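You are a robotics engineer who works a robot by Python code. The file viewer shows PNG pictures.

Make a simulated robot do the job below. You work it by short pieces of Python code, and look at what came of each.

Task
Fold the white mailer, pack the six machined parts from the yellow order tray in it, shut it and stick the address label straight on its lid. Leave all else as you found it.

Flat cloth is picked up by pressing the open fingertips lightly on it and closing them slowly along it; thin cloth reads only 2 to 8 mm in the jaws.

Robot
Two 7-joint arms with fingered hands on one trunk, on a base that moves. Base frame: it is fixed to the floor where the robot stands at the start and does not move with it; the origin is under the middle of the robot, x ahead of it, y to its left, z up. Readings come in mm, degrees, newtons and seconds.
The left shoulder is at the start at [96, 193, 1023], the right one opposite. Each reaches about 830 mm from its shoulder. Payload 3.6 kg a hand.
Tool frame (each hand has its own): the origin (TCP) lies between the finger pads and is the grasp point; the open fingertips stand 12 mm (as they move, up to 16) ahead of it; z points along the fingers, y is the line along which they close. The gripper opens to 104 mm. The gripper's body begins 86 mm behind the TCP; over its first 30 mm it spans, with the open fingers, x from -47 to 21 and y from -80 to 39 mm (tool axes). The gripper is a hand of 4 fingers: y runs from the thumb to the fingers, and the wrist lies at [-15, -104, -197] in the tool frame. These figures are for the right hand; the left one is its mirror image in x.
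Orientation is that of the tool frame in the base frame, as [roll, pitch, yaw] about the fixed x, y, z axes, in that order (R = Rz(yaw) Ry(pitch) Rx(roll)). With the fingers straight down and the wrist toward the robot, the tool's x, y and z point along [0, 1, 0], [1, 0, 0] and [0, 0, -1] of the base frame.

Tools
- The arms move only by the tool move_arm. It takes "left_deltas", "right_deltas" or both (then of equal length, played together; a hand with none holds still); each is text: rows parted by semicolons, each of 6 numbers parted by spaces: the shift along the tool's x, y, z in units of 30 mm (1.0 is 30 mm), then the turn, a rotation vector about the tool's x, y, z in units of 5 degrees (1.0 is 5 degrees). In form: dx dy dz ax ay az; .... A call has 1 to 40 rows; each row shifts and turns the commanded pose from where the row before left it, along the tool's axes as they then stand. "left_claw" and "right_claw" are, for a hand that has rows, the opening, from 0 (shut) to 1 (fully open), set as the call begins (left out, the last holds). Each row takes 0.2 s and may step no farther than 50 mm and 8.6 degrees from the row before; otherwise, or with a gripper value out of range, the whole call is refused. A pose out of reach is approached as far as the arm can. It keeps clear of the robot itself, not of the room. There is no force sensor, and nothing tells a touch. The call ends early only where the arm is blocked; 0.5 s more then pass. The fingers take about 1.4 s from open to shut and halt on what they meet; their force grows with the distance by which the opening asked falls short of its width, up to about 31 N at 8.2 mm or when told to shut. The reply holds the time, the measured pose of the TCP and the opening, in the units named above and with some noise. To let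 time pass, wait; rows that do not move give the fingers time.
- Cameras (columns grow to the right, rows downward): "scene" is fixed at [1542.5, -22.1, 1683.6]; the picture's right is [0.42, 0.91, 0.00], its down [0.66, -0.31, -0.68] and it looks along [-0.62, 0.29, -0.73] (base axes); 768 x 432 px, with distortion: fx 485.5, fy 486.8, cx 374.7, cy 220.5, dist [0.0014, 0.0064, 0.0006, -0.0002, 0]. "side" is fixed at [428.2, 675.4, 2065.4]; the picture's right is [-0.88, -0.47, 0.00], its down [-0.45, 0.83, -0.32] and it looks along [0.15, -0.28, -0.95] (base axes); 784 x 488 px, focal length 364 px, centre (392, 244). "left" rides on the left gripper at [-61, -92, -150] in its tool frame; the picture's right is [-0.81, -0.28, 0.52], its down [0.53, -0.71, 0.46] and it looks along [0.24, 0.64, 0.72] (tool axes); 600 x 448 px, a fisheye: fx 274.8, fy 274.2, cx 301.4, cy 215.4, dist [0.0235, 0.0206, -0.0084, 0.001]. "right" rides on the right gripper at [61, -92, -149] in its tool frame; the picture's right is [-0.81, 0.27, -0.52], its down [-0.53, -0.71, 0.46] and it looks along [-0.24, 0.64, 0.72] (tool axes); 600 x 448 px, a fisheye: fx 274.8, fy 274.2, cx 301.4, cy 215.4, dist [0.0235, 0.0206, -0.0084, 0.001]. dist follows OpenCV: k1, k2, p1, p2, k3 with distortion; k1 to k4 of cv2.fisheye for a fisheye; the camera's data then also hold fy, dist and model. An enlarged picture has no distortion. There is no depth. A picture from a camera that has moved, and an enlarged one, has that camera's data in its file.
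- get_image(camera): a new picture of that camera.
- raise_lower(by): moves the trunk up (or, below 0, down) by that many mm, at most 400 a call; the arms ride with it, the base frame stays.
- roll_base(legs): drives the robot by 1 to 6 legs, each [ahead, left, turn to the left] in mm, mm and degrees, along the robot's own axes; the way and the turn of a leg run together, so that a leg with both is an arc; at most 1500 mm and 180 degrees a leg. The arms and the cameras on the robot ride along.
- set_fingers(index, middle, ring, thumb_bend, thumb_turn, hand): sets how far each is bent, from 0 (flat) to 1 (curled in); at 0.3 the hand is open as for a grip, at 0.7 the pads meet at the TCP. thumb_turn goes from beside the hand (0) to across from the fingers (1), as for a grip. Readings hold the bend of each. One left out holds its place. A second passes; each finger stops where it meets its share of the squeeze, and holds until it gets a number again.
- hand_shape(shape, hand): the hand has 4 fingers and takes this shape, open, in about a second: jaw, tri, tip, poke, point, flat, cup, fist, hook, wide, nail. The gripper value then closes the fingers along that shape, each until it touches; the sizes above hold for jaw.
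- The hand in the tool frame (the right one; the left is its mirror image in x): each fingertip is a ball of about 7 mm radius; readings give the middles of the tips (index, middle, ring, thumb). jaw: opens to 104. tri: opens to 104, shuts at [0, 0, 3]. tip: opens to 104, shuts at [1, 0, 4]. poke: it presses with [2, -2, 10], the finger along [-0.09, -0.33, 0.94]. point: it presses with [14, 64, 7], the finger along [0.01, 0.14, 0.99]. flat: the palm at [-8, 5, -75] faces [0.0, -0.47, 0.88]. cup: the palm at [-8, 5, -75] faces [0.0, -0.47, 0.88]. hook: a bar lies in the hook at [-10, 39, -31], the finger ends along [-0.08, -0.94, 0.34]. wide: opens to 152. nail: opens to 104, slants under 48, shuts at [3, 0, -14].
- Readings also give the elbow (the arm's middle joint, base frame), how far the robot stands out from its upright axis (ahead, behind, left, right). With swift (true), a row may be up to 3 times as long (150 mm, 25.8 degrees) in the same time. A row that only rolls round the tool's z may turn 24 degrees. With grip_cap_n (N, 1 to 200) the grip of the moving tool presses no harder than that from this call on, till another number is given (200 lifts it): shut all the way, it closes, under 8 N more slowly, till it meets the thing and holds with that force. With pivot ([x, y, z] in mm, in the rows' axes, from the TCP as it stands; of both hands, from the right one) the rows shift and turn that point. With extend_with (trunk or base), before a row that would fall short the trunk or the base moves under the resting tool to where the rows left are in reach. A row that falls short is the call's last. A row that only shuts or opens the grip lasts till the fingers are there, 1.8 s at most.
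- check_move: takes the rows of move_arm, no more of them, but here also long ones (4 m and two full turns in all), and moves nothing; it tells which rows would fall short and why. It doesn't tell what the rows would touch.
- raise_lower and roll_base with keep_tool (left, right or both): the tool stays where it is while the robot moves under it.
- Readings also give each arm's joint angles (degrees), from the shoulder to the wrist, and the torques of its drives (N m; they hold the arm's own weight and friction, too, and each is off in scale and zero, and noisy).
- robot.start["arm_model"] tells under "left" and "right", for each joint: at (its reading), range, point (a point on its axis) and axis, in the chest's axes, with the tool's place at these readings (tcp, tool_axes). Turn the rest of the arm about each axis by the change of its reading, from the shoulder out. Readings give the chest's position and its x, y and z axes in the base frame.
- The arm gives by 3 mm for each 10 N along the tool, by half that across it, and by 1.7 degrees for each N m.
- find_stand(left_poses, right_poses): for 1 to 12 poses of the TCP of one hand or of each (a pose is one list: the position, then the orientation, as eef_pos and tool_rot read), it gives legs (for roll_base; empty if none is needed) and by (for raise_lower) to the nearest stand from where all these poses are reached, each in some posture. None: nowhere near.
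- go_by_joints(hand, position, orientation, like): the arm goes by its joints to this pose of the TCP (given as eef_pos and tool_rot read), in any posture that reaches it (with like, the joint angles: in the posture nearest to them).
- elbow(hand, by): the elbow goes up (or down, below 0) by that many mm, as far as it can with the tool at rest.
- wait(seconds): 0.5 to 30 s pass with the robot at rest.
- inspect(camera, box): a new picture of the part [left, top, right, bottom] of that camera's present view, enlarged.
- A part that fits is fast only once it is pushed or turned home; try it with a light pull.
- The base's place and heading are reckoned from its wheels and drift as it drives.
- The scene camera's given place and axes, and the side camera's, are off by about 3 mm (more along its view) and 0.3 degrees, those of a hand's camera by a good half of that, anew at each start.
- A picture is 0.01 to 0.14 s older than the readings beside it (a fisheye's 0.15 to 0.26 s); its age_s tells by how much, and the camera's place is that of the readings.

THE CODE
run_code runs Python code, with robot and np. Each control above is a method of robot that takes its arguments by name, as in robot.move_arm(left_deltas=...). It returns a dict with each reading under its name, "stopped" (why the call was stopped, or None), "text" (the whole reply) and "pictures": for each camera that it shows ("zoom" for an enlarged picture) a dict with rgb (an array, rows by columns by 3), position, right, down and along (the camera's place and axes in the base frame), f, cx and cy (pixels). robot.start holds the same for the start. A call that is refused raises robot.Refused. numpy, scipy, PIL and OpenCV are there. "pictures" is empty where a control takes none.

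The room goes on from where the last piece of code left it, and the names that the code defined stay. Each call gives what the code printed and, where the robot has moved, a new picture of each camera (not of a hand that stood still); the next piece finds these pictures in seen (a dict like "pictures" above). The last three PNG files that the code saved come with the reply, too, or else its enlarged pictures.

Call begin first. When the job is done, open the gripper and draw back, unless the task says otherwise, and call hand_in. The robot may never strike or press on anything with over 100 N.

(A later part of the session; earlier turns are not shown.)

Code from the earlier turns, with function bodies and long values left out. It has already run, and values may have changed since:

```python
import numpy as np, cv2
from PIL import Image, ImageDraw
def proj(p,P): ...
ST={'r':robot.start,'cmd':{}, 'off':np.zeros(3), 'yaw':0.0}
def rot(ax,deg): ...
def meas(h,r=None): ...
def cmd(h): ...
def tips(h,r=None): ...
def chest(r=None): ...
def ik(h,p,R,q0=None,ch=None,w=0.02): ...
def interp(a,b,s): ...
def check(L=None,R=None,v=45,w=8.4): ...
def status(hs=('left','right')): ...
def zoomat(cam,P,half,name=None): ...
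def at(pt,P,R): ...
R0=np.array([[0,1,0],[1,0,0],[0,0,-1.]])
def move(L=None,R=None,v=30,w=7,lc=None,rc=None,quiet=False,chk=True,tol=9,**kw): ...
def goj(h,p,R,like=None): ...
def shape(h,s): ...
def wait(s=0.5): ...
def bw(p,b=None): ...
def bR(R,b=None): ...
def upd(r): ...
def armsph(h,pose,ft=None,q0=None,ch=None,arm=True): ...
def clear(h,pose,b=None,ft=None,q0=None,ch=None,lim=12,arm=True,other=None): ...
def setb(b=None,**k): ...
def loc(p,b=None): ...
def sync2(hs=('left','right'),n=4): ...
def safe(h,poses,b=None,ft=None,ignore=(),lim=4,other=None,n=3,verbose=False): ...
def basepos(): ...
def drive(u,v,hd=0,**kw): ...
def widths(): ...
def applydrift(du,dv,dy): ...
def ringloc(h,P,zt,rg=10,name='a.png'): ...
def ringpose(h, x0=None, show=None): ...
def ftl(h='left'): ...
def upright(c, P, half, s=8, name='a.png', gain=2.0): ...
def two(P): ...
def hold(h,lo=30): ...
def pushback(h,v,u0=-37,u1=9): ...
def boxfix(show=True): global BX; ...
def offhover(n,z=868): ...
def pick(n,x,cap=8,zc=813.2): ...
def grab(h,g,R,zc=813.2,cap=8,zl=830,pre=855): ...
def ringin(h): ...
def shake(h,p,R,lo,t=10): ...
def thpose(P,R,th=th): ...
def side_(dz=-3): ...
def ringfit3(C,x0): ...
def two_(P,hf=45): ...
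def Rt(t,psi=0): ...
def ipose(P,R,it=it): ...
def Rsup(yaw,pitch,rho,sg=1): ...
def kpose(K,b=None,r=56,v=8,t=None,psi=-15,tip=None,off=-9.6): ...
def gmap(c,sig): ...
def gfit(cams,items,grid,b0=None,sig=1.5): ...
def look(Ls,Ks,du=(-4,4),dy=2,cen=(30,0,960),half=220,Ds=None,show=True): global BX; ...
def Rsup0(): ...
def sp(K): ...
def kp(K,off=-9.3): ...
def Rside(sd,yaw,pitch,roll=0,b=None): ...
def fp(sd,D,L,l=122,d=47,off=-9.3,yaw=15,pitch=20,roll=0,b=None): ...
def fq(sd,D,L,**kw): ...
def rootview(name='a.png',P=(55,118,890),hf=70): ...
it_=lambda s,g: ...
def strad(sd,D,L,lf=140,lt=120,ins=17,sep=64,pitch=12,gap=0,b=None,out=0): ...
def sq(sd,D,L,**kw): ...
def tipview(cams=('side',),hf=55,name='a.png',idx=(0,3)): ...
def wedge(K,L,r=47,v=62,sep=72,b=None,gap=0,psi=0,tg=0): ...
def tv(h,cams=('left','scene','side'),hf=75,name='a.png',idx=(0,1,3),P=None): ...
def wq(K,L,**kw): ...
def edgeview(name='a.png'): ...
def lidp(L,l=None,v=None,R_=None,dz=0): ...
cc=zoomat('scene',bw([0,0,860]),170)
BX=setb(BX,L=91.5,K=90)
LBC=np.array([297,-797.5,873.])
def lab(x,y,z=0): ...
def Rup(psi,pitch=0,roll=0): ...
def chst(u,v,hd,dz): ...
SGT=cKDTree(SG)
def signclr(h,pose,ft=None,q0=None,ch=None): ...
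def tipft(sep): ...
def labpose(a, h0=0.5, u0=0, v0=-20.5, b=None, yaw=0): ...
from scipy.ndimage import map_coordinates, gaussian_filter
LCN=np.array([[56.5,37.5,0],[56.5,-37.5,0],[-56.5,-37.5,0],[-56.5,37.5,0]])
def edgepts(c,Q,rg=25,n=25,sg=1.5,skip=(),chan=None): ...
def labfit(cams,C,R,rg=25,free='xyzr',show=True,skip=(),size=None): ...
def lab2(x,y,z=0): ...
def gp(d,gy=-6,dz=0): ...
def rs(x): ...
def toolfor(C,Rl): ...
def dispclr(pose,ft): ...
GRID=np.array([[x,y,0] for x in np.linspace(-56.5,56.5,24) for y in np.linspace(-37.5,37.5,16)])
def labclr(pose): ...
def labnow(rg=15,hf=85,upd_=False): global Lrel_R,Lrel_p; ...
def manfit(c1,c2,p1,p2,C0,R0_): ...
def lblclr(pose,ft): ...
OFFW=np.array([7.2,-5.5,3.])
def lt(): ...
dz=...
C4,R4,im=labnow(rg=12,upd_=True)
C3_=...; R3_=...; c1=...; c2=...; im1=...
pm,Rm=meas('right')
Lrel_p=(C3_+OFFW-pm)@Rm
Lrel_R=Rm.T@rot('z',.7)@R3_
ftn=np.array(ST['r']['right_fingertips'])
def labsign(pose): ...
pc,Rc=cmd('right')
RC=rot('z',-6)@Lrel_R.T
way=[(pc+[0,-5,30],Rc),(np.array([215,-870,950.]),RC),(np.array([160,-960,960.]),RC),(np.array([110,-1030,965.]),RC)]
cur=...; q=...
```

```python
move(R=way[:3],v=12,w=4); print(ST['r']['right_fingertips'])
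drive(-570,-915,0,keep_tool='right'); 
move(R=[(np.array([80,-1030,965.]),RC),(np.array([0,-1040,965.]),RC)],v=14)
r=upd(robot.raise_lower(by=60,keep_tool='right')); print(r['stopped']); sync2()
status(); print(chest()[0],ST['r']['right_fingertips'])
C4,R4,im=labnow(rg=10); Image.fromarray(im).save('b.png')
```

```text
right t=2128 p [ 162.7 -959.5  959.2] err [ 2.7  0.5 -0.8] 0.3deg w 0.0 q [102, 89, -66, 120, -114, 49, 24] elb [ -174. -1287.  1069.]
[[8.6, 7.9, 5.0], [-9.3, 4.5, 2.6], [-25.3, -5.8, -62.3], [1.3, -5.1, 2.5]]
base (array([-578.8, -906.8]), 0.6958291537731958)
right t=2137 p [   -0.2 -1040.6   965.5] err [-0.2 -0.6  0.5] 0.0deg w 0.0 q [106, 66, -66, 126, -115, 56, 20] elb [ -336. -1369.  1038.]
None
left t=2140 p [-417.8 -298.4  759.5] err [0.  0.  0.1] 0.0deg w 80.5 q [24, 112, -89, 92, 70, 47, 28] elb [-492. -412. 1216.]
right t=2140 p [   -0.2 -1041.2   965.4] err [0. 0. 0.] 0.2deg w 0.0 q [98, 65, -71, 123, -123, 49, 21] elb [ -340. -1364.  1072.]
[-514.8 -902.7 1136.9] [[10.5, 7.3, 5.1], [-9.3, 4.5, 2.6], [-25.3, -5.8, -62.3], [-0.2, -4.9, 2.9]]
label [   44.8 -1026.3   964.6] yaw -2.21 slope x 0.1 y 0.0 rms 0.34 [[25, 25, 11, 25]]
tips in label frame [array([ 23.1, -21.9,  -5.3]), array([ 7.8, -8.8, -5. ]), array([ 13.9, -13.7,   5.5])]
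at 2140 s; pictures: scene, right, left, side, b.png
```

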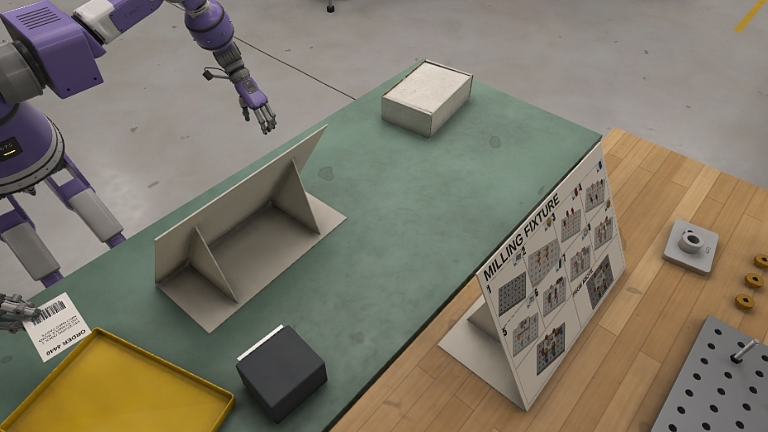

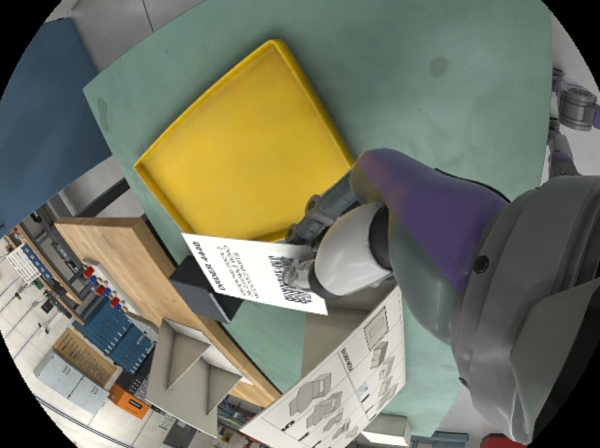

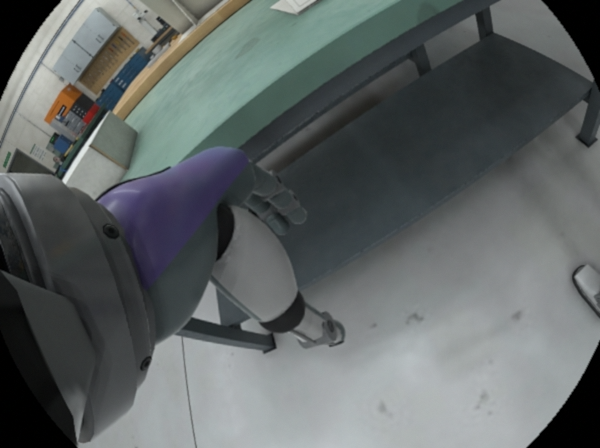

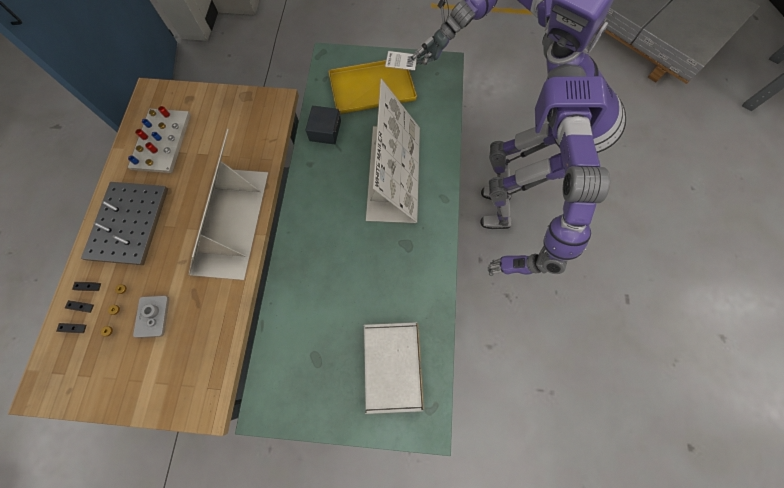

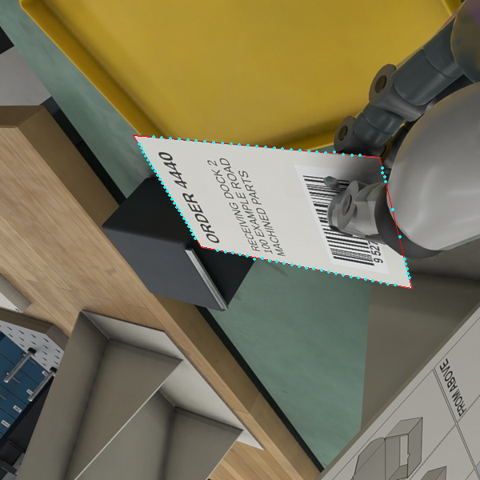

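```python
C4,R4,im=labnow(rg=8,upd_=True)
drive(-745,-907,0); C4,R4,im=labnow(rg=10,upd_=True); print(ST['r']['right_fingertips'])
drive(-745,-420,0); C4,R4,im=labnow(rg=10,upd_=True); print(ST['r']['right_fingertips']); Image.fromarray(im).save('b.png')
```

```text
label [   44.8 -1026.4   964.6] yaw -2.20 slope x 0.1 y 0.0 rms 0.30 [[25, 25, 12, 24]]
tips in label frame [array([ 23.1, -21.9,  -5.4]), array([ 7.9, -8.7, -5. ]), array([ 14. , -13.7,   5.4])]
base (array([-744.4, -901.1]), -0.004170846226803526)
label [ -126.4 -1032.2   964.5] yaw -3.03 slope x 0.1 y -0.0 rms 0.28 [[25, 24, 10, 25]]
tips in label frame [array([ 24.6, -23.2,  -5.4]), array([  9.3, -10. ,  -5.1]), array([ 15.4, -15. ,   5.4])]
[[10.5, 7.3, 5.1], [-9.3, 4.5, 2.6], [-25.3, -5.8, -62.3], [-0.2, -4.9, 2.9]]
base (array([-743.8, -407.2]), -0.5041708462268035)
label [-126.5 -545.3  963.7] yaw -3.38 slope x 0.1 y -0.1 rms 0.34 [[25, 25, 10, 24]]
tips in label frame [array([ 24.5, -23. ,  -4.4]), array([ 9.3, -9.8, -4.1]), array([ 15.4, -14.7,   6.3])]
[[10.5, 7.3, 5.1], [-9.3, 4.5, 2.6], [-25.3, -5.8, -62.3], [-0.2, -4.9, 2.9]]
at 2149 s; pictures: scene, right, left, side, b.png
```

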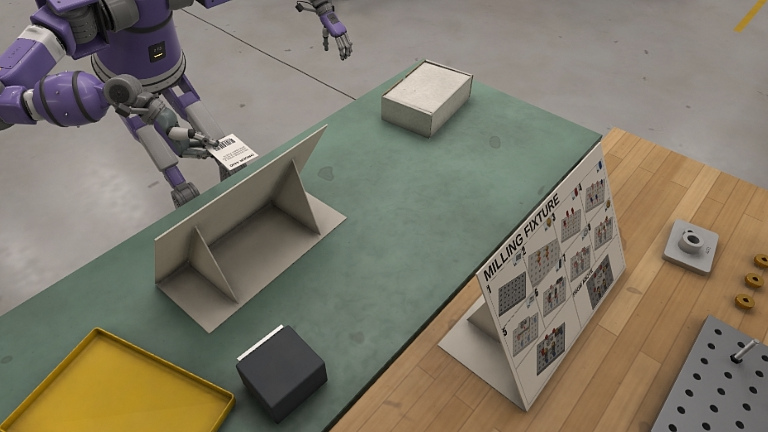

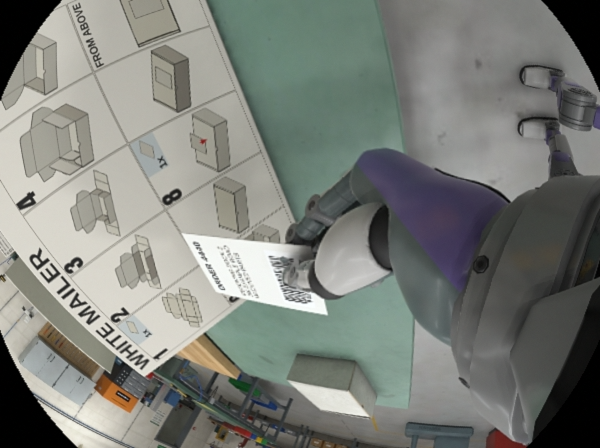

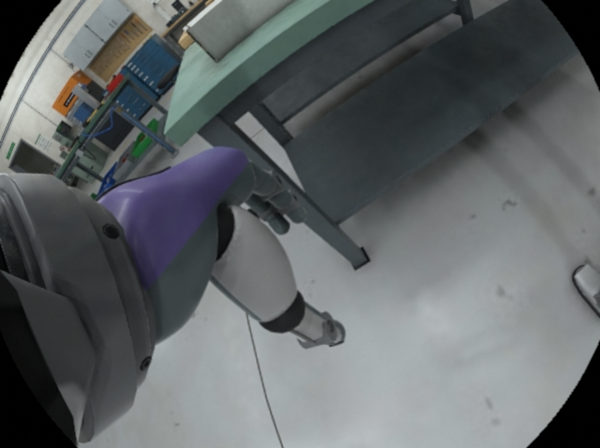

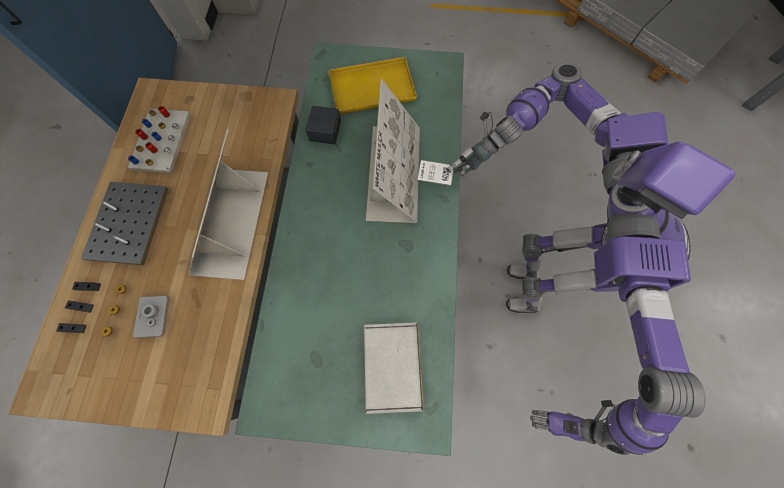

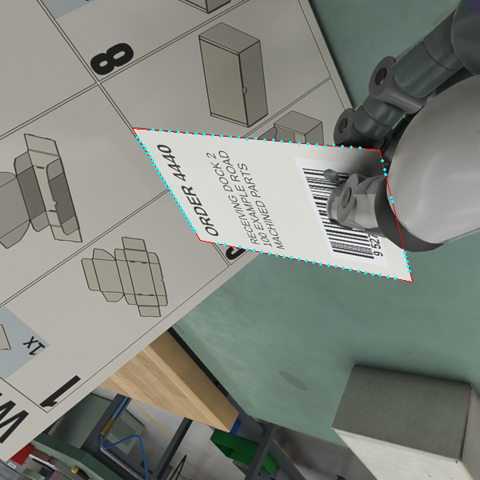

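```python
shape('left','poke'); print(ST['r']['left_fingertips'],ST['r']['left_bend'])
ftL=np.array(ST['r']['left_fingertips']); ftn=np.array(ST['r']['right_fingertips'])
def lidz(u): return 884.5-(84-u)*np.tan(np.radians(1.7))
def labpose(a,h0=0.5,u0=0,v0=-20.5,b=None,yaw=0):
    Rl=bR(rot('z',yaw)@rot('y',a),b); far=bw([u0+56.5,v0,lidz(56.5)+h0],b); return far-Rl[:,0]*56.5,Rl
for a in (8,10,12,14,16,18):
    ps=toolfor(*labpose(a)); print(a,loc(ps[0]).round(1),clear('right',ps,ft=ftn,lim=12,arm=False)[0])
psR=toolfor(*labpose(16))
for st in ((-620,60,5,105),(-620,120,0,105),(-660,100,9,105),(-590,0,9,105),(-600,100,0,150)):
    c=chst(*st); q,e=ik('right',*psR,q0=np.array([100,50,-70,110,-100,55,10.]),ch=c); out=[q.round(0),round(e,1)]
    for yw in (-40,-70):
        RL=bR(rot('z',yw)@R0); pl=at(ftL[0],bw([50,-20,893]),RL); ql,el=ik('left',*pl,q0=np.array([85,27,-54,65,69,-65,-24.]),ch=c)
        n1,P1,r1,_,_=armsph('right',psR,ft=ftn,q0=q,ch=c); n2,P2,r2,_,_=armsph('left',pl,ft=ftL,q0=ql,ch=c)
        d=np.linalg.norm(P1[:,None]-P2[None],axis=2)-r1[:,None]-r2[None]; i,j=np.unravel_index(d.argmin(),d.shape)
        out+=[yw,ql.round(0),round(el,1),round(d.min()),n1[i],n2[j]]
    print(st,out)
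```

```text
[[-1.8, 3.0, 4.0], [8.7, -3.7, -42.9], [24.4, -6.1, -51.9], [-10.5, 1.7, -38.5]] [0.7, 0.9, 0.93, 1.0, 0.94]
8 [-41.8 -38.1 899.8] {'palm-F': 3, 'index-F': -6, 'middle-F': -8, 'ring-F': -5, 'palm-L': 10, 'index-L': 0, 'indextip-L': 6, 'middle-L': 0, 'middletip-L': 9, 'ring-L': 4, 'palm-K': 10, 'index-K': 0, 'middle-K': 0, 'ring-K': 4}
10 [-41.2 -38.1 903.2] {'palm-F': 4, 'index-F': -3, 'middle-F': -3, 'ring-F': -1, 'index-L': 5, 'indextip-L': 10, 'middle-L': 5, 'ring-L': 8, 'index-K': 5, 'middle-K': 5, 'ring-K': 8}
12 [-40.4 -38.1 906.6] {'palm-F': 7, 'index-F': 2, 'middle-F': 2, 'ring-F': 4, 'index-L': 10, 'middle-L': 10, 'index-K': 10, 'middle-K': 10}
14 [-39.6 -38.1 910. ] {'palm-F': 11, 'index-F': 7, 'middle-F': 7, 'ring-F': 9}
16 [-38.6 -38.1 913.3] {'index-F': 12, 'middle-F': 11}
18 [-37.6 -38.1 916.6] {}
(-620, 60, 5, 105) [array([  98.,   50.,  -74.,  115., -112.,   60.,   20.]), 0.0, -40, array([ 97.,  11., -55.,  71.,  51., -72.,  10.]), 0.0, 51, 'thumbtip', 'thumb', -70, array([101.,   7., -54.,  53.,  74., -72., -33.]), 0.0, 62, 'thumbtip', 'thumb']
(-620, 120, 0, 105) [array([  98.,   52.,  -74.,  112., -104.,   58.,    9.]), 0.0, -40, array([ 96.,  10., -55.,  72.,  46., -73.,  16.]), 0.0, 51, 'thumbtip', 'thumb', -70, array([101.,   8., -55.,  56.,  71., -70., -26.]), 0.0, 62, 'thumbtip', 'thumb']
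(-660, 100, 9, 105) [array([  98.,   59.,  -72.,  109., -103.,   56.,    8.]), 0.0, -40, array([106.,  -9., -59.,  39.,  56., -61.,  -1.]), 0.0, 51, 'thumbtip', 'thumb', -70, array([114., -16., -61.,  11.,  87., -62., -53.]), 14.5, 62, 'thumbtip', 'thumb']
(-590, 0, 9, 105) [array([  96.,   47.,  -73.,  122., -121.,   65.,   34.]), 0.0, -40, array([ 94.,  16., -54.,  80.,  54., -74.,   8.]), 0.0, 51, 'thumbtip', 'thumb', -70, array([ 98.,  13., -53.,  63.,  76., -75., -33.]), 0.0, 62, 'thumbtip', 'thumb']
(-600, 100, 0, 150) [array([  92.,   49.,  -77.,  112., -112.,   53.,   13.]), 0.0, -40, array([ 87.,  13., -55.,  76.,  44., -70.,  16.]), 0.0, 51, 'thumbtip', 'thumb', -70, array([ 92.,  12., -56.,  61.,  70., -67., -27.]), 0.0, 62, 'thumbtip', 'thumb']
at 2151 s; pictures: scene, left, side
```

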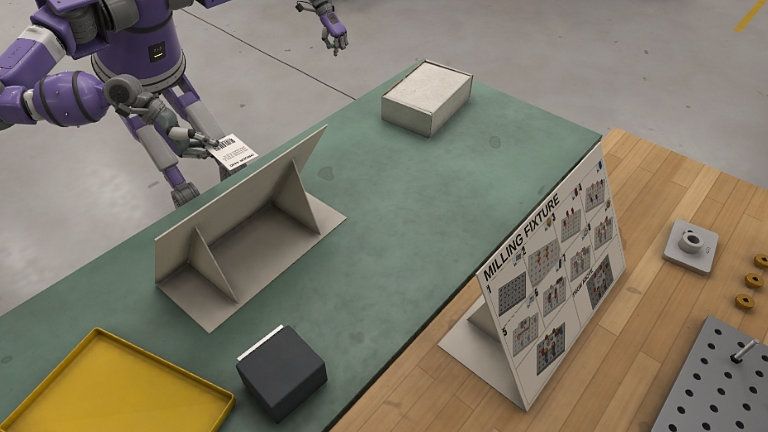

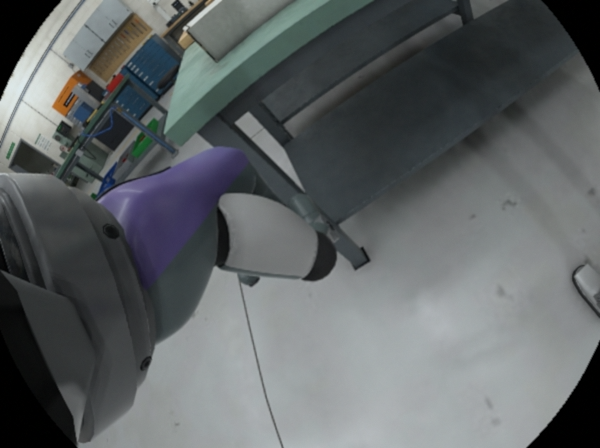

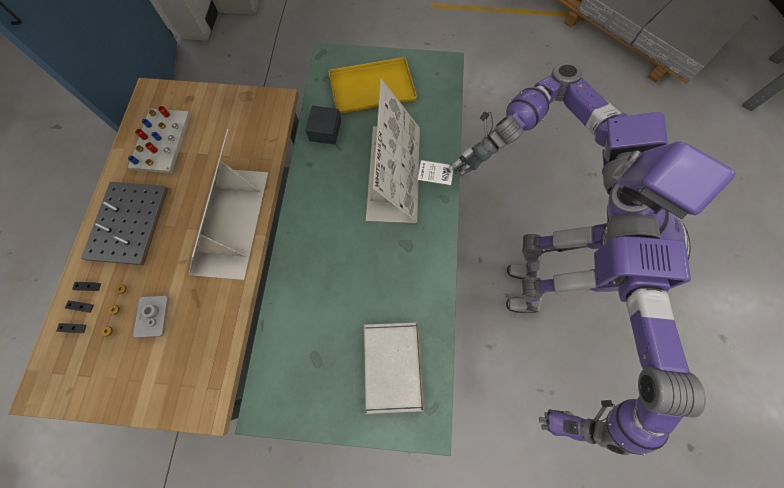

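```python
bp,hd=basepos(); B=np.r_[bp,0]
tg=(B+[470,290,985],rot('z',-35)@R0)
q,e=ik('left',*tg,q0=np.array([90,40,-55,100,50,-80,10.])); print(q,e)
goj('left',*tg,like=[float(x) for x in q])
print(ST['r']['right_fingertips'])
drive(-745,95,0); C4,R4,im=labnow(rg=10,upd_=True)
drive(-620,95,0); C4,R4,im=labnow(rg=10,upd_=True); print(ST['r']['right_fingertips'])
c1=zoomat('scene',C4,110); c2=zoomat('side',C4,130)
Image.fromarray(np.hstack([np.array(Image.fromarray(c['rgb']).resize((int(c['rgb'].shape[1]*480/c['rgb'].shape[0]),480))) for c in (c1,c2)])).save('a.png')
status()
```

```text
[ 88.5  82.1 -43.9 116.9  93.1 -67.2  -1.1] 0.014997341018478182
left t=2154 p [-273.5 -117.5  986.5] err [ 0.3 -0.2  1.5] 0.3deg w 0.0 q [81, 81, -36, 117, 92, -68, -1] elb [-596.   88. 1108.]
[[10.5, 7.3, 5.1], [-9.3, 4.5, 2.6], [-25.3, -5.8, -62.3], [-0.2, -4.9, 2.9]]
base (array([-742.7,   89.1]), -0.10417084622680495)
label [-124.   -40.4  963. ] yaw -3.12 slope x 0.2 y -0.2 rms 0.37 [[25, 23, 9, 24]]
tips in label frame [array([ 22.9, -22.4,  -3.7]), array([ 7.6, -9.3, -3.3]), array([ 13.7, -14.2,   7.2])]
base (array([-618.5,   96.4]), -0.004170846226803526)
label [  2.6 -32.5 963.9] yaw -1.86 slope x -0.9 y 0.1 rms 1.11 [[25, 24, 11, 25]]
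tips in label frame [array([ 22.9, -22.2,  -5.6]), array([ 8. , -8.8, -5.5]), array([ 13.8, -13.8,   5. ])]
[[10.5, 7.3, 5.1], [-9.3, 4.5, 2.6], [-25.3, -5.8, -62.3], [-0.2, -4.9, 2.9]]
left t=2162 p [-151.1  394.   984.6] err [0.  0.  0.1] 0.0deg w 0.0 q [81, 81, -36, 117, 92, -68, -1] elb [-476.  594. 1106.]
right t=2162 p [-42.5 -47.7 965. ] err [0. 0. 0.] 0.1deg w 0.0 q [97, 65, -71, 123, -123, 49, 21] elb [-392. -366. 1076.]
at 2162 s; pictures: scene, right, left, side, a.png
```

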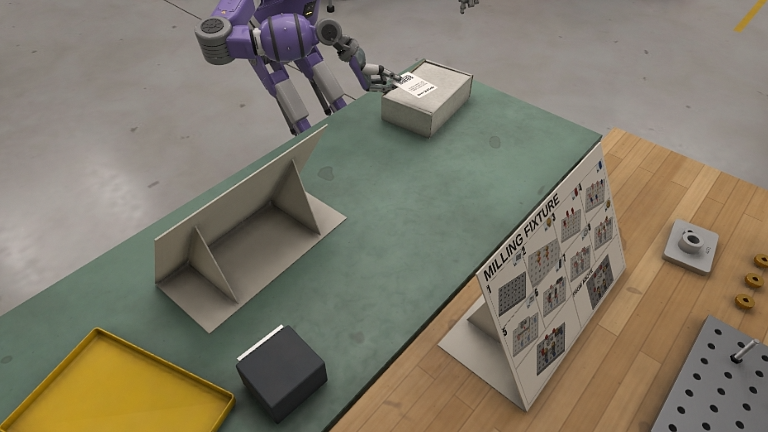

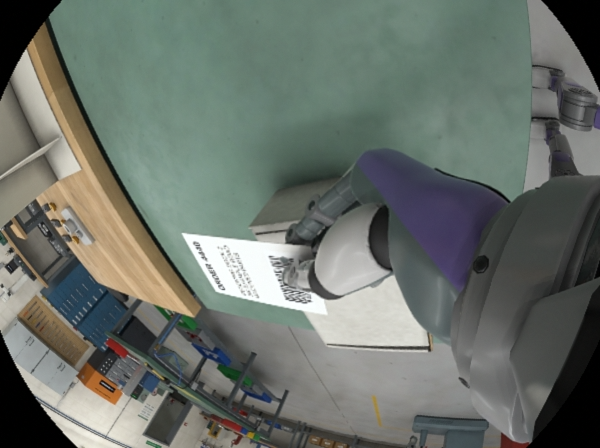

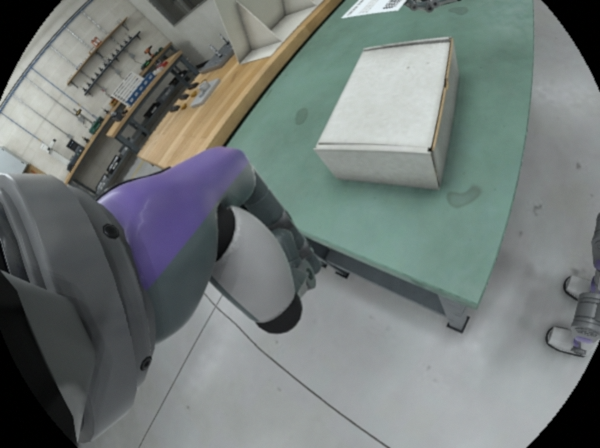

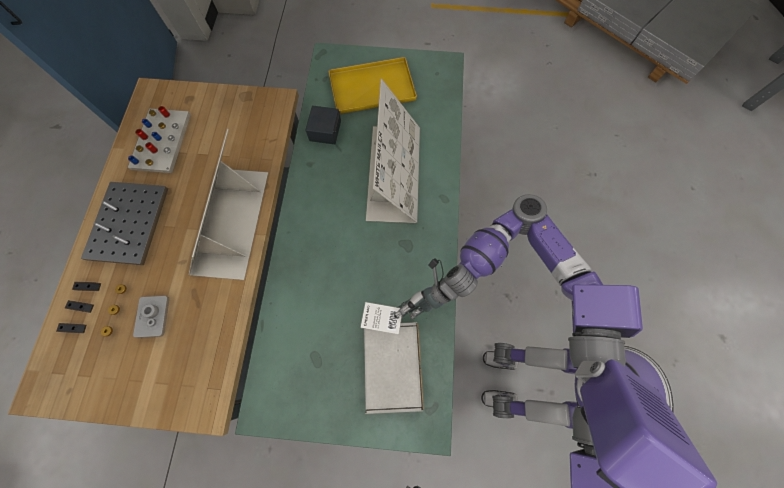

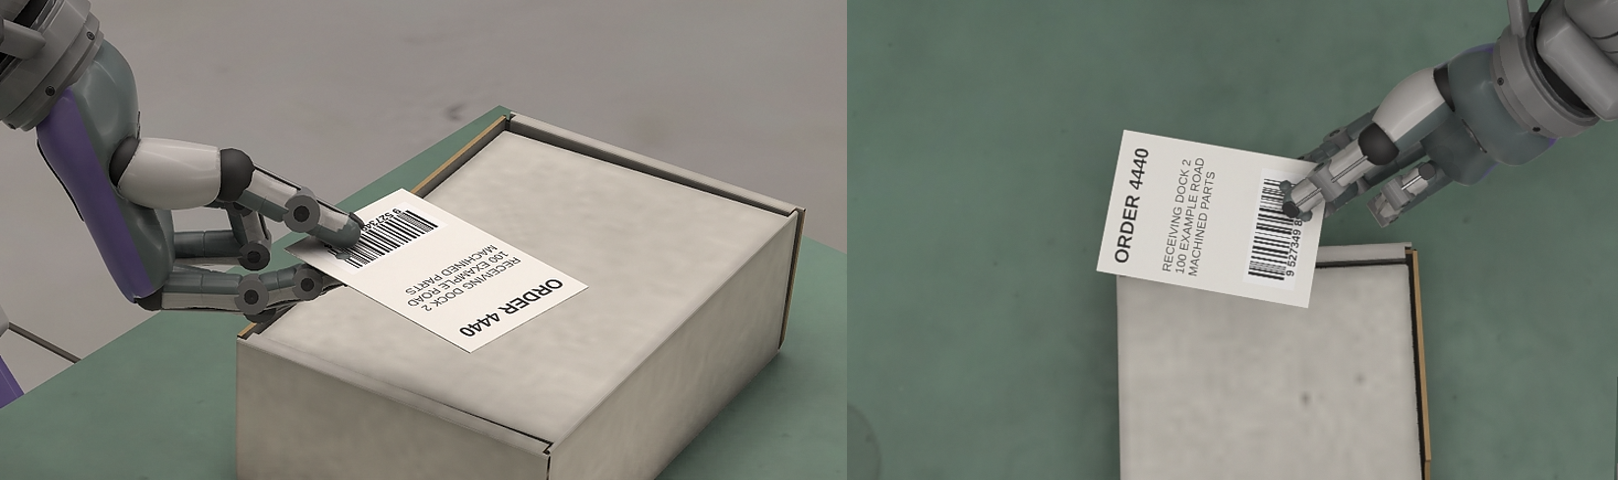

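```python
C1,R1=manfit(c1,c2,{0:(589,287),1:(472,352),3:(402,189)},{0:(1097,271),1:(1124,130),3:(1309,308)},C4,R4)
C1,R1,im1=labfit([c1,c2],C1,R1,rg=6,free='xyzrt'); Image.fromarray(im1).save('a.png')
C4,R4,im=labnow(rg=8,upd_=False)
print('robot minus fixed',C4-C1)
cs=zoomat('side',bw([0,0,880]),165)
def boxortho(c,z,b=None,s=3,ur=110,vr=150):
    U,V=np.meshgrid(np.arange(ur,-ur,-1/s),np.arange(vr,-vr,-1/s),indexing='ij'); P=bw(np.c_[U.ravel(),V.ravel(),np.full(U.size,z) if np.isscalar(z) else z(U.ravel())],b)
    uv=proj(c,P).astype(np.float32).reshape(U.shape+(2,)); return cv2.remap(c['rgb'],uv[...,0].copy(),uv[...,1].copy(),cv2.INTER_CUBIC),U[:,0],V[0]
im,U_,V_=boxortho(cs,882); Image.fromarray(im).save('b.png')
g=im.astype(float).min(2)
def slit(prof,x,x0,w=6):
    m=np.abs(x-x0)<w; p=prof[m]; wt=np.maximum(0,(p.min()+p.max())/2-p); return (wt*x[m]).sum()/wt.sum()
for sg in (1,-1):
    us=np.arange(-70,71,10) if sg==1 else np.arange(-70,-20,5); vs=[slit(g[np.abs(U_-u)<3].mean(0),V_,sg*118) for u in us]; k=np.polyfit(us,vs,1); print('side slit',sg,k[1].round(2),np.degrees(k[0]).round(2))
vs=np.r_[np.arange(-100,-19,10),np.arange(20,101,10)]; us=[slit(g[:,np.abs(V_-v)<3].mean(1),U_,-85,4) for v in vs]; k=np.polyfit(vs,us,1); print('front slit',k[1].round(2),-np.degrees(k[0]).round(2))
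```

```text
[-0.9 -0.1 -0.9 -0.3 -0.7 -0.1 -0.4  0.2 -0.5  1.4 -1.6 -0.2]
label [ 16.2 -45.  963.2] yaw -4.60 slope x 0.2 y -0.0 rms 0.75 [[25, 24, 12, 25], [25, 25, 19, 25]]
label [  2.5 -32.4 963.8] yaw -1.99 slope x -0.7 y 0.1 rms 1.01 [[25, 25, 10, 25]]
tips in label frame [array([ 23.1, -22.4,  -5.4]), array([ 8. , -9. , -5.3]), array([ 13.9, -14. ,   5.2])]
robot minus fixed [-13.7  12.6   0.6]
side slit 1 119.08 0.35
side slit -1 -119.94 -1.23
front slit -85.67 0.28
at 2162 s; pictures: a.png, b.png
```

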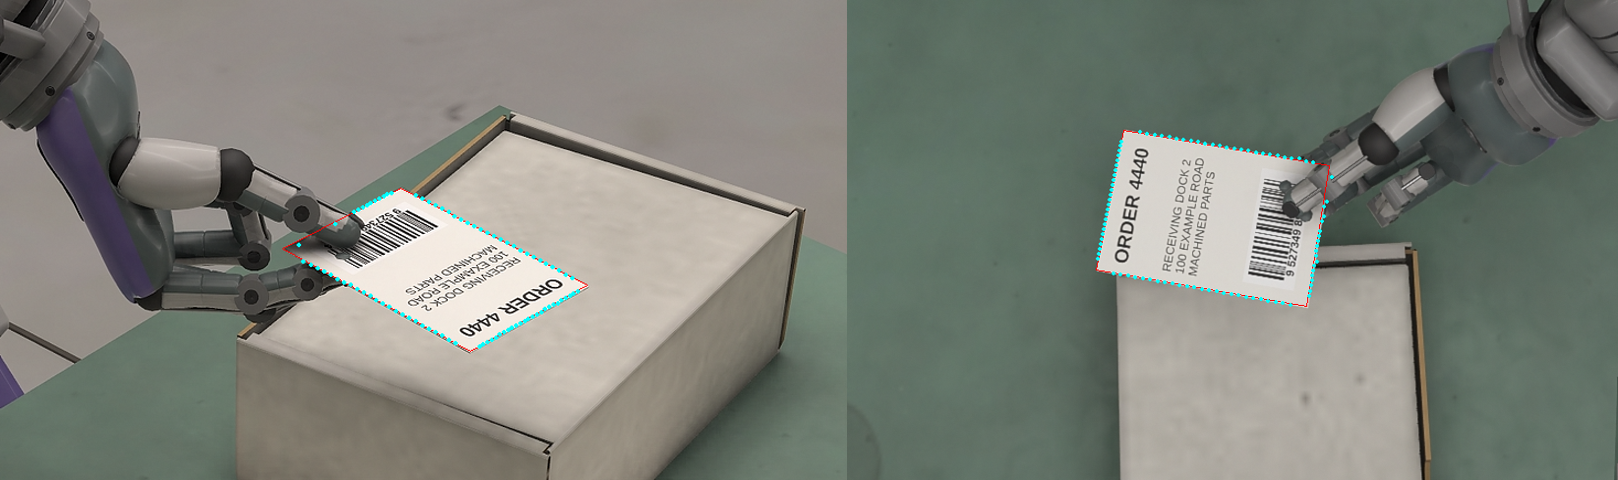

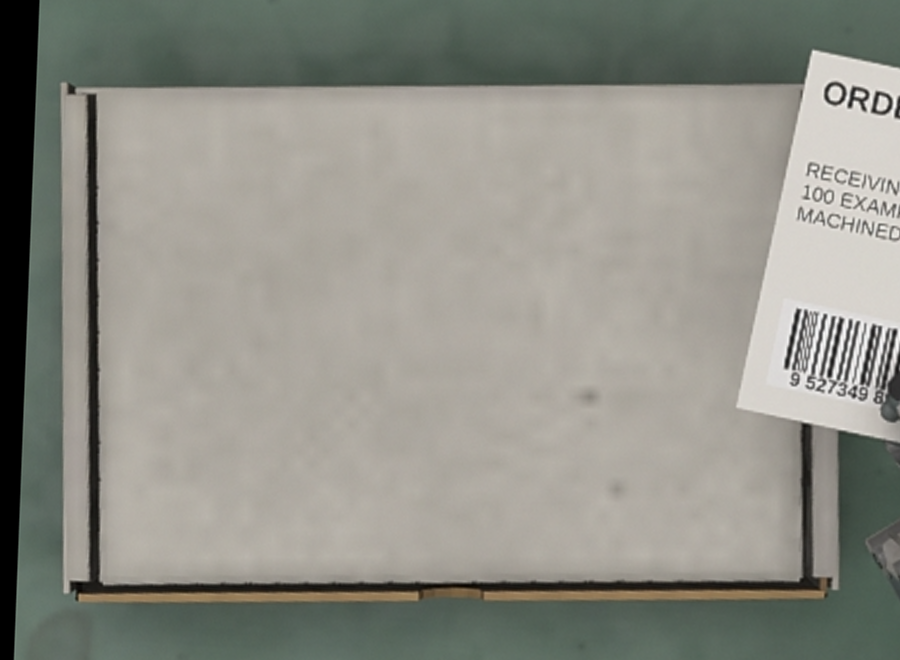

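```python
c0=bw([-1.5,-0.4,0]); BX=setb(BX,u=c0[0],v=c0[1],yaw=7.6,L=92)
Bxy=np.array([BX['u'],BX['v'],0]); d=rot('z',2.5)@(Bxy-C1*[1,1,0])+C4*[1,1,0]-Bxy; print(d)
applydrift(d[0],d[1],2.5); wait(.5); sync2(); status()
C4,R4,im=labnow(rg=8,upd_=False)
# cc was taken of the closed, unobstructed box
ims=[]
for z in (878,881,884):
    a_=boxortho(cs,z,s=4)[0]; b_=boxortho(cc,z,s=4)[0]
    out=[]
    for u,v in ((-20.8,-45.6),(-51.5,-55.3)):
        o=[]
        for I in (a_,b_):
            g=gaussian_filter(I.astype(float).mean(2),3)-gaussian_filter(I.astype(float).mean(2),12); i0,j0=int((110-u)*4),int((150-v)*4); w=g[i0-30:i0+31,j0-30:j0+31]; i,j=np.unravel_index(w.argmin(),w.shape); o.append((110-(i0-30+i)/4,150-(j0-30+j)/4))
        out.append(np.round(np.array(o[1])-o[0],1))
    print(z,out)
Image.fromarray(np.hstack([boxortho(cs,881)[0],boxortho(cc,881)[0]])).save('b.png')
```

```text
[-19.4  10.7   0. ]
left t=2165 p [-118.7  387.6  984.6] err [0. 0. 0.] 0.0deg w 0.0 q [81, 81, -36, 117, 92, -68, -1] elb [-431.  601. 1108.]
right t=2165 p [-29.5 -58.5 965. ] err [0. 0. 0.] 0.0deg w 0.0 q [97, 65, -71, 123, -123, 49, 21] elb [-393. -361. 1076.]
label [ 16.4 -44.9 963.7] yaw -4.44 slope x -0.8 y 0.1 rms 0.99 [[25, 24, 11, 24]]
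tips in label frame [array([ 22.7, -22.6,  -5.3]), array([ 7.7, -9.2, -5.3]), array([ 13.6, -14.2,   5.3])]
878 [array([-1.5,  3.5]), array([-0.8,  2. ])]
881 [array([ 0.8, -0.8]), array([ 1.5, -2.2])]
884 [array([ 3. , -5.2]), array([ 3.8, -6.5])]
at 2165 s; pictures: scene, side, b.png
```

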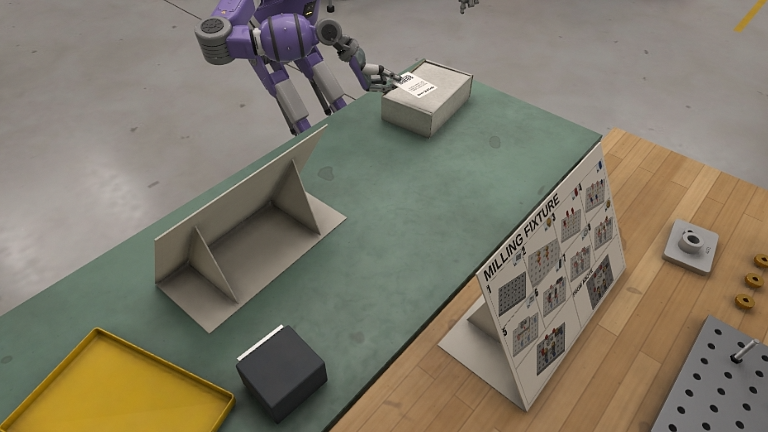

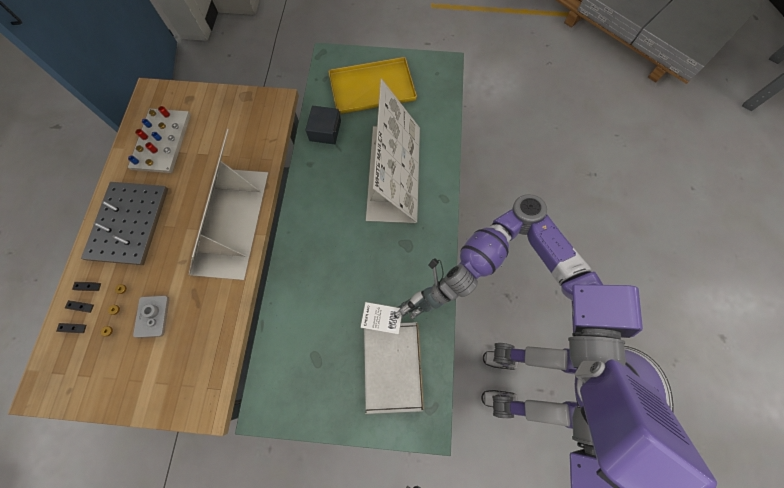

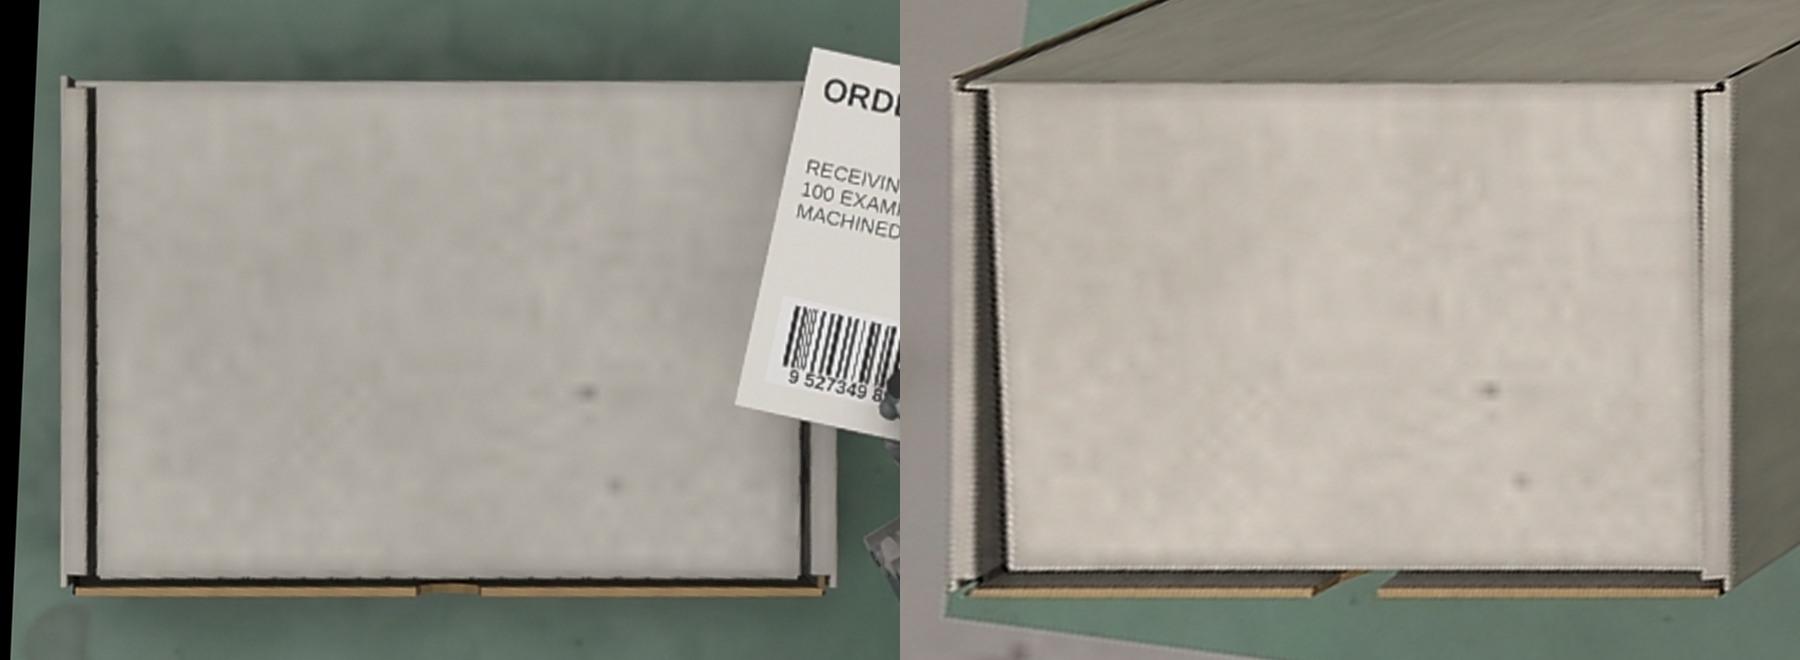

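```python
def lidz(u): return 880.3+(u+21)*0.03
pm,Rm=meas('right'); Lrel_p=(C1+[0,0,0]-pm)@Rm; Lrel_R=Rm.T@R1
def labmeas(rg=14,name='a.png',C=None,R=None,skip=()):
    global Lrel_p,Lrel_R
    pm,Rm=meas('right'); 
    if C is None: C=pm+Rm@Lrel_p; R=Rm@Lrel_R
    c1=zoomat('scene',C,100); c2=zoomat('side',C,115)
    C,R,im=labfit([c1,c2],C,R,rg=rg,free='xyzrt',skip=skip); Image.fromarray(im).save(name)
    Rb_=bR(np.eye(3)).T@R; X=loc(C+LCN@R.T); far=X[:2].mean(0)
    print('in box: far mid',far.round(1),'yaw(long) %.2f yaw(edge) %.2f tilt %.1f roll %.1f'%(np.degrees(np.arctan2(Rb_[1,0],Rb_[0,0])),np.degrees(np.arctan2(-Rb_[0,1],Rb_[1,1])),-np.degrees(np.arcsin(Rb_[2,0])),np.degrees(np.arcsin(Rb_[2,1]))),'corner heights',(X[:,2]-lidz(X[:,0])).round(1))
    return C,R
p1=toolfor(*labpose(15,h0=45)); p2=toolfor(*labpose(15,h0=15))
move(R=safe('right',[p1,p2],ft=ftn,lim=8),v=10,w=3); wait(.5); print(ST['r']['right_fingertips'])
C1,R1=labmeas()
```

```text
right t=2168 p [-61.1  44.7 925.9] err [ 0.2 -0.1  0.3] 0.2deg w 0.0 q [100, 50, -74, 117, -109, 59, 14] elb [-328. -312. 1062.]
[[10.5, 7.3, 5.1], [-9.3, 4.5, 2.6], [-25.3, -5.8, -62.3], [-0.2, -4.9, 2.9]]
label [-22.4  66.2 911.9] yaw 7.71 slope x -15.2 y -0.2 rms 1.04 [[25, 25, 17, 25], [25, 25, 20, 25]]
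in box: far mid [ 55.4 -21.4 897.1] yaw(long) 0.11 yaw(edge) 0.17 tilt 15.2 roll -0.2 corner heights [14.3 14.6 47.6 47.3]
at 2168 s; pictures: scene, right, side, a.png
```

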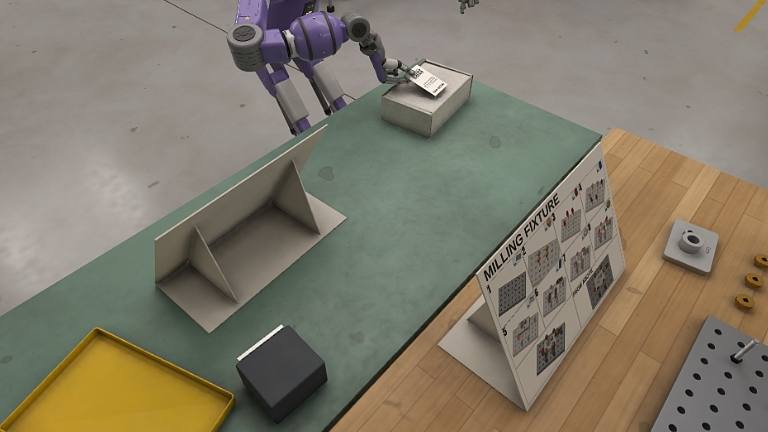

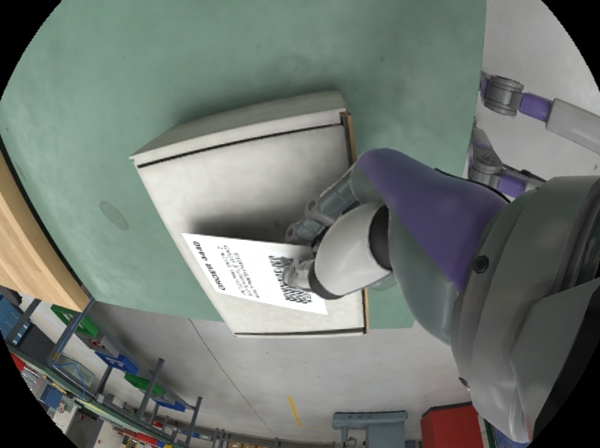

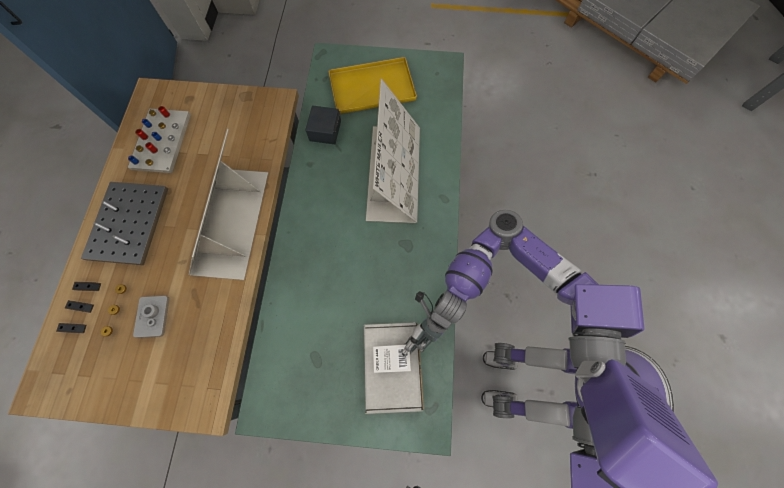

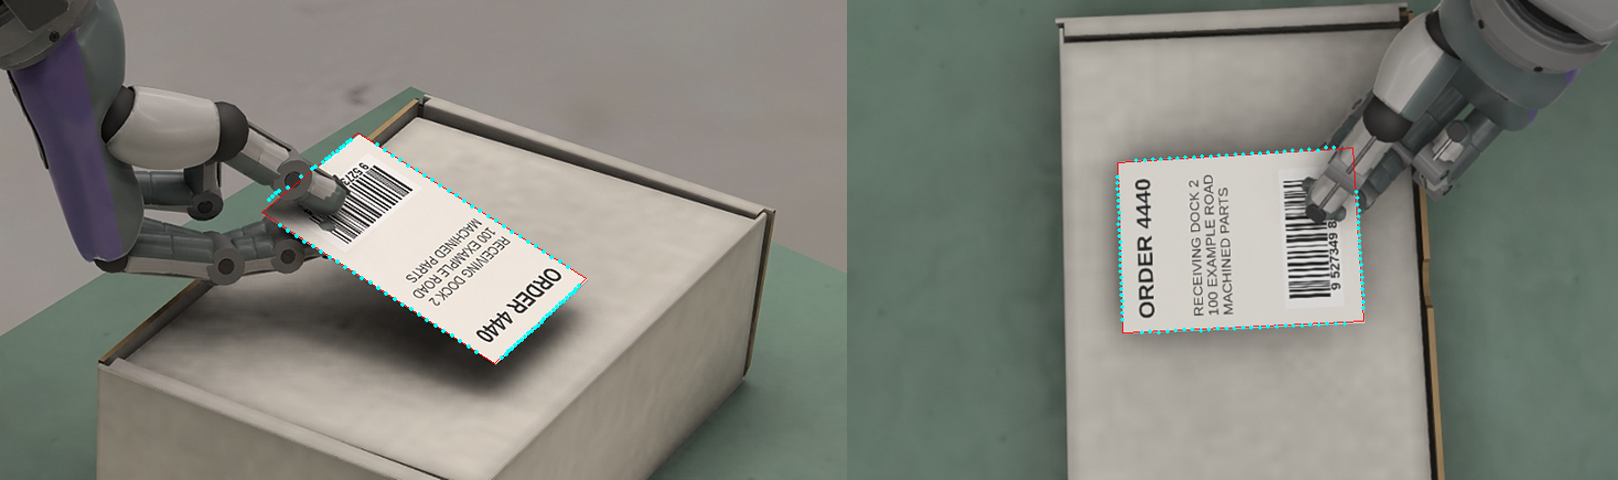

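```python
RL=bR(rot('z',-50)@R0); ftL=np.array(ST['r']['left_fingertips'])
def lp(u,v,z): return at(ftL[0],bw([u,v,z]),RL)
oth=armsph('right',meas('right'),ft=ftn)
way=[(np.array([-60,280,985.]),RL),lp(50,60,960),lp(50,-20.5,935)]
print(check(L=way))
move(L=safe('left',way,ft=ftL,lim=10,other=oth),v=18); wait(.5)
tv('left',cams=('scene','side'),hf=50,idx=(0,))
print(loc(tips('left')[0]))
```

```text
every row is in reach
left fingertips at the last pose, as now bent (base frame): [[394.0, 665.0, 936.0], [391.0, 677.0, 986.0], [393.0, 693.0, 994.0], [389.0, 662.0, 980.0]]
left t=2173 p [ 26.1  77.7 937.5] err [-0.3  1.9 -0.4] 0.1deg w 0.0 q [100, 19, -57, 81, 58, -75, 12] elb [-219.  363. 1043.]
[ 49.9 -18.2 934.5]
at 2173 s; pictures: scene, left, side, a.png
```

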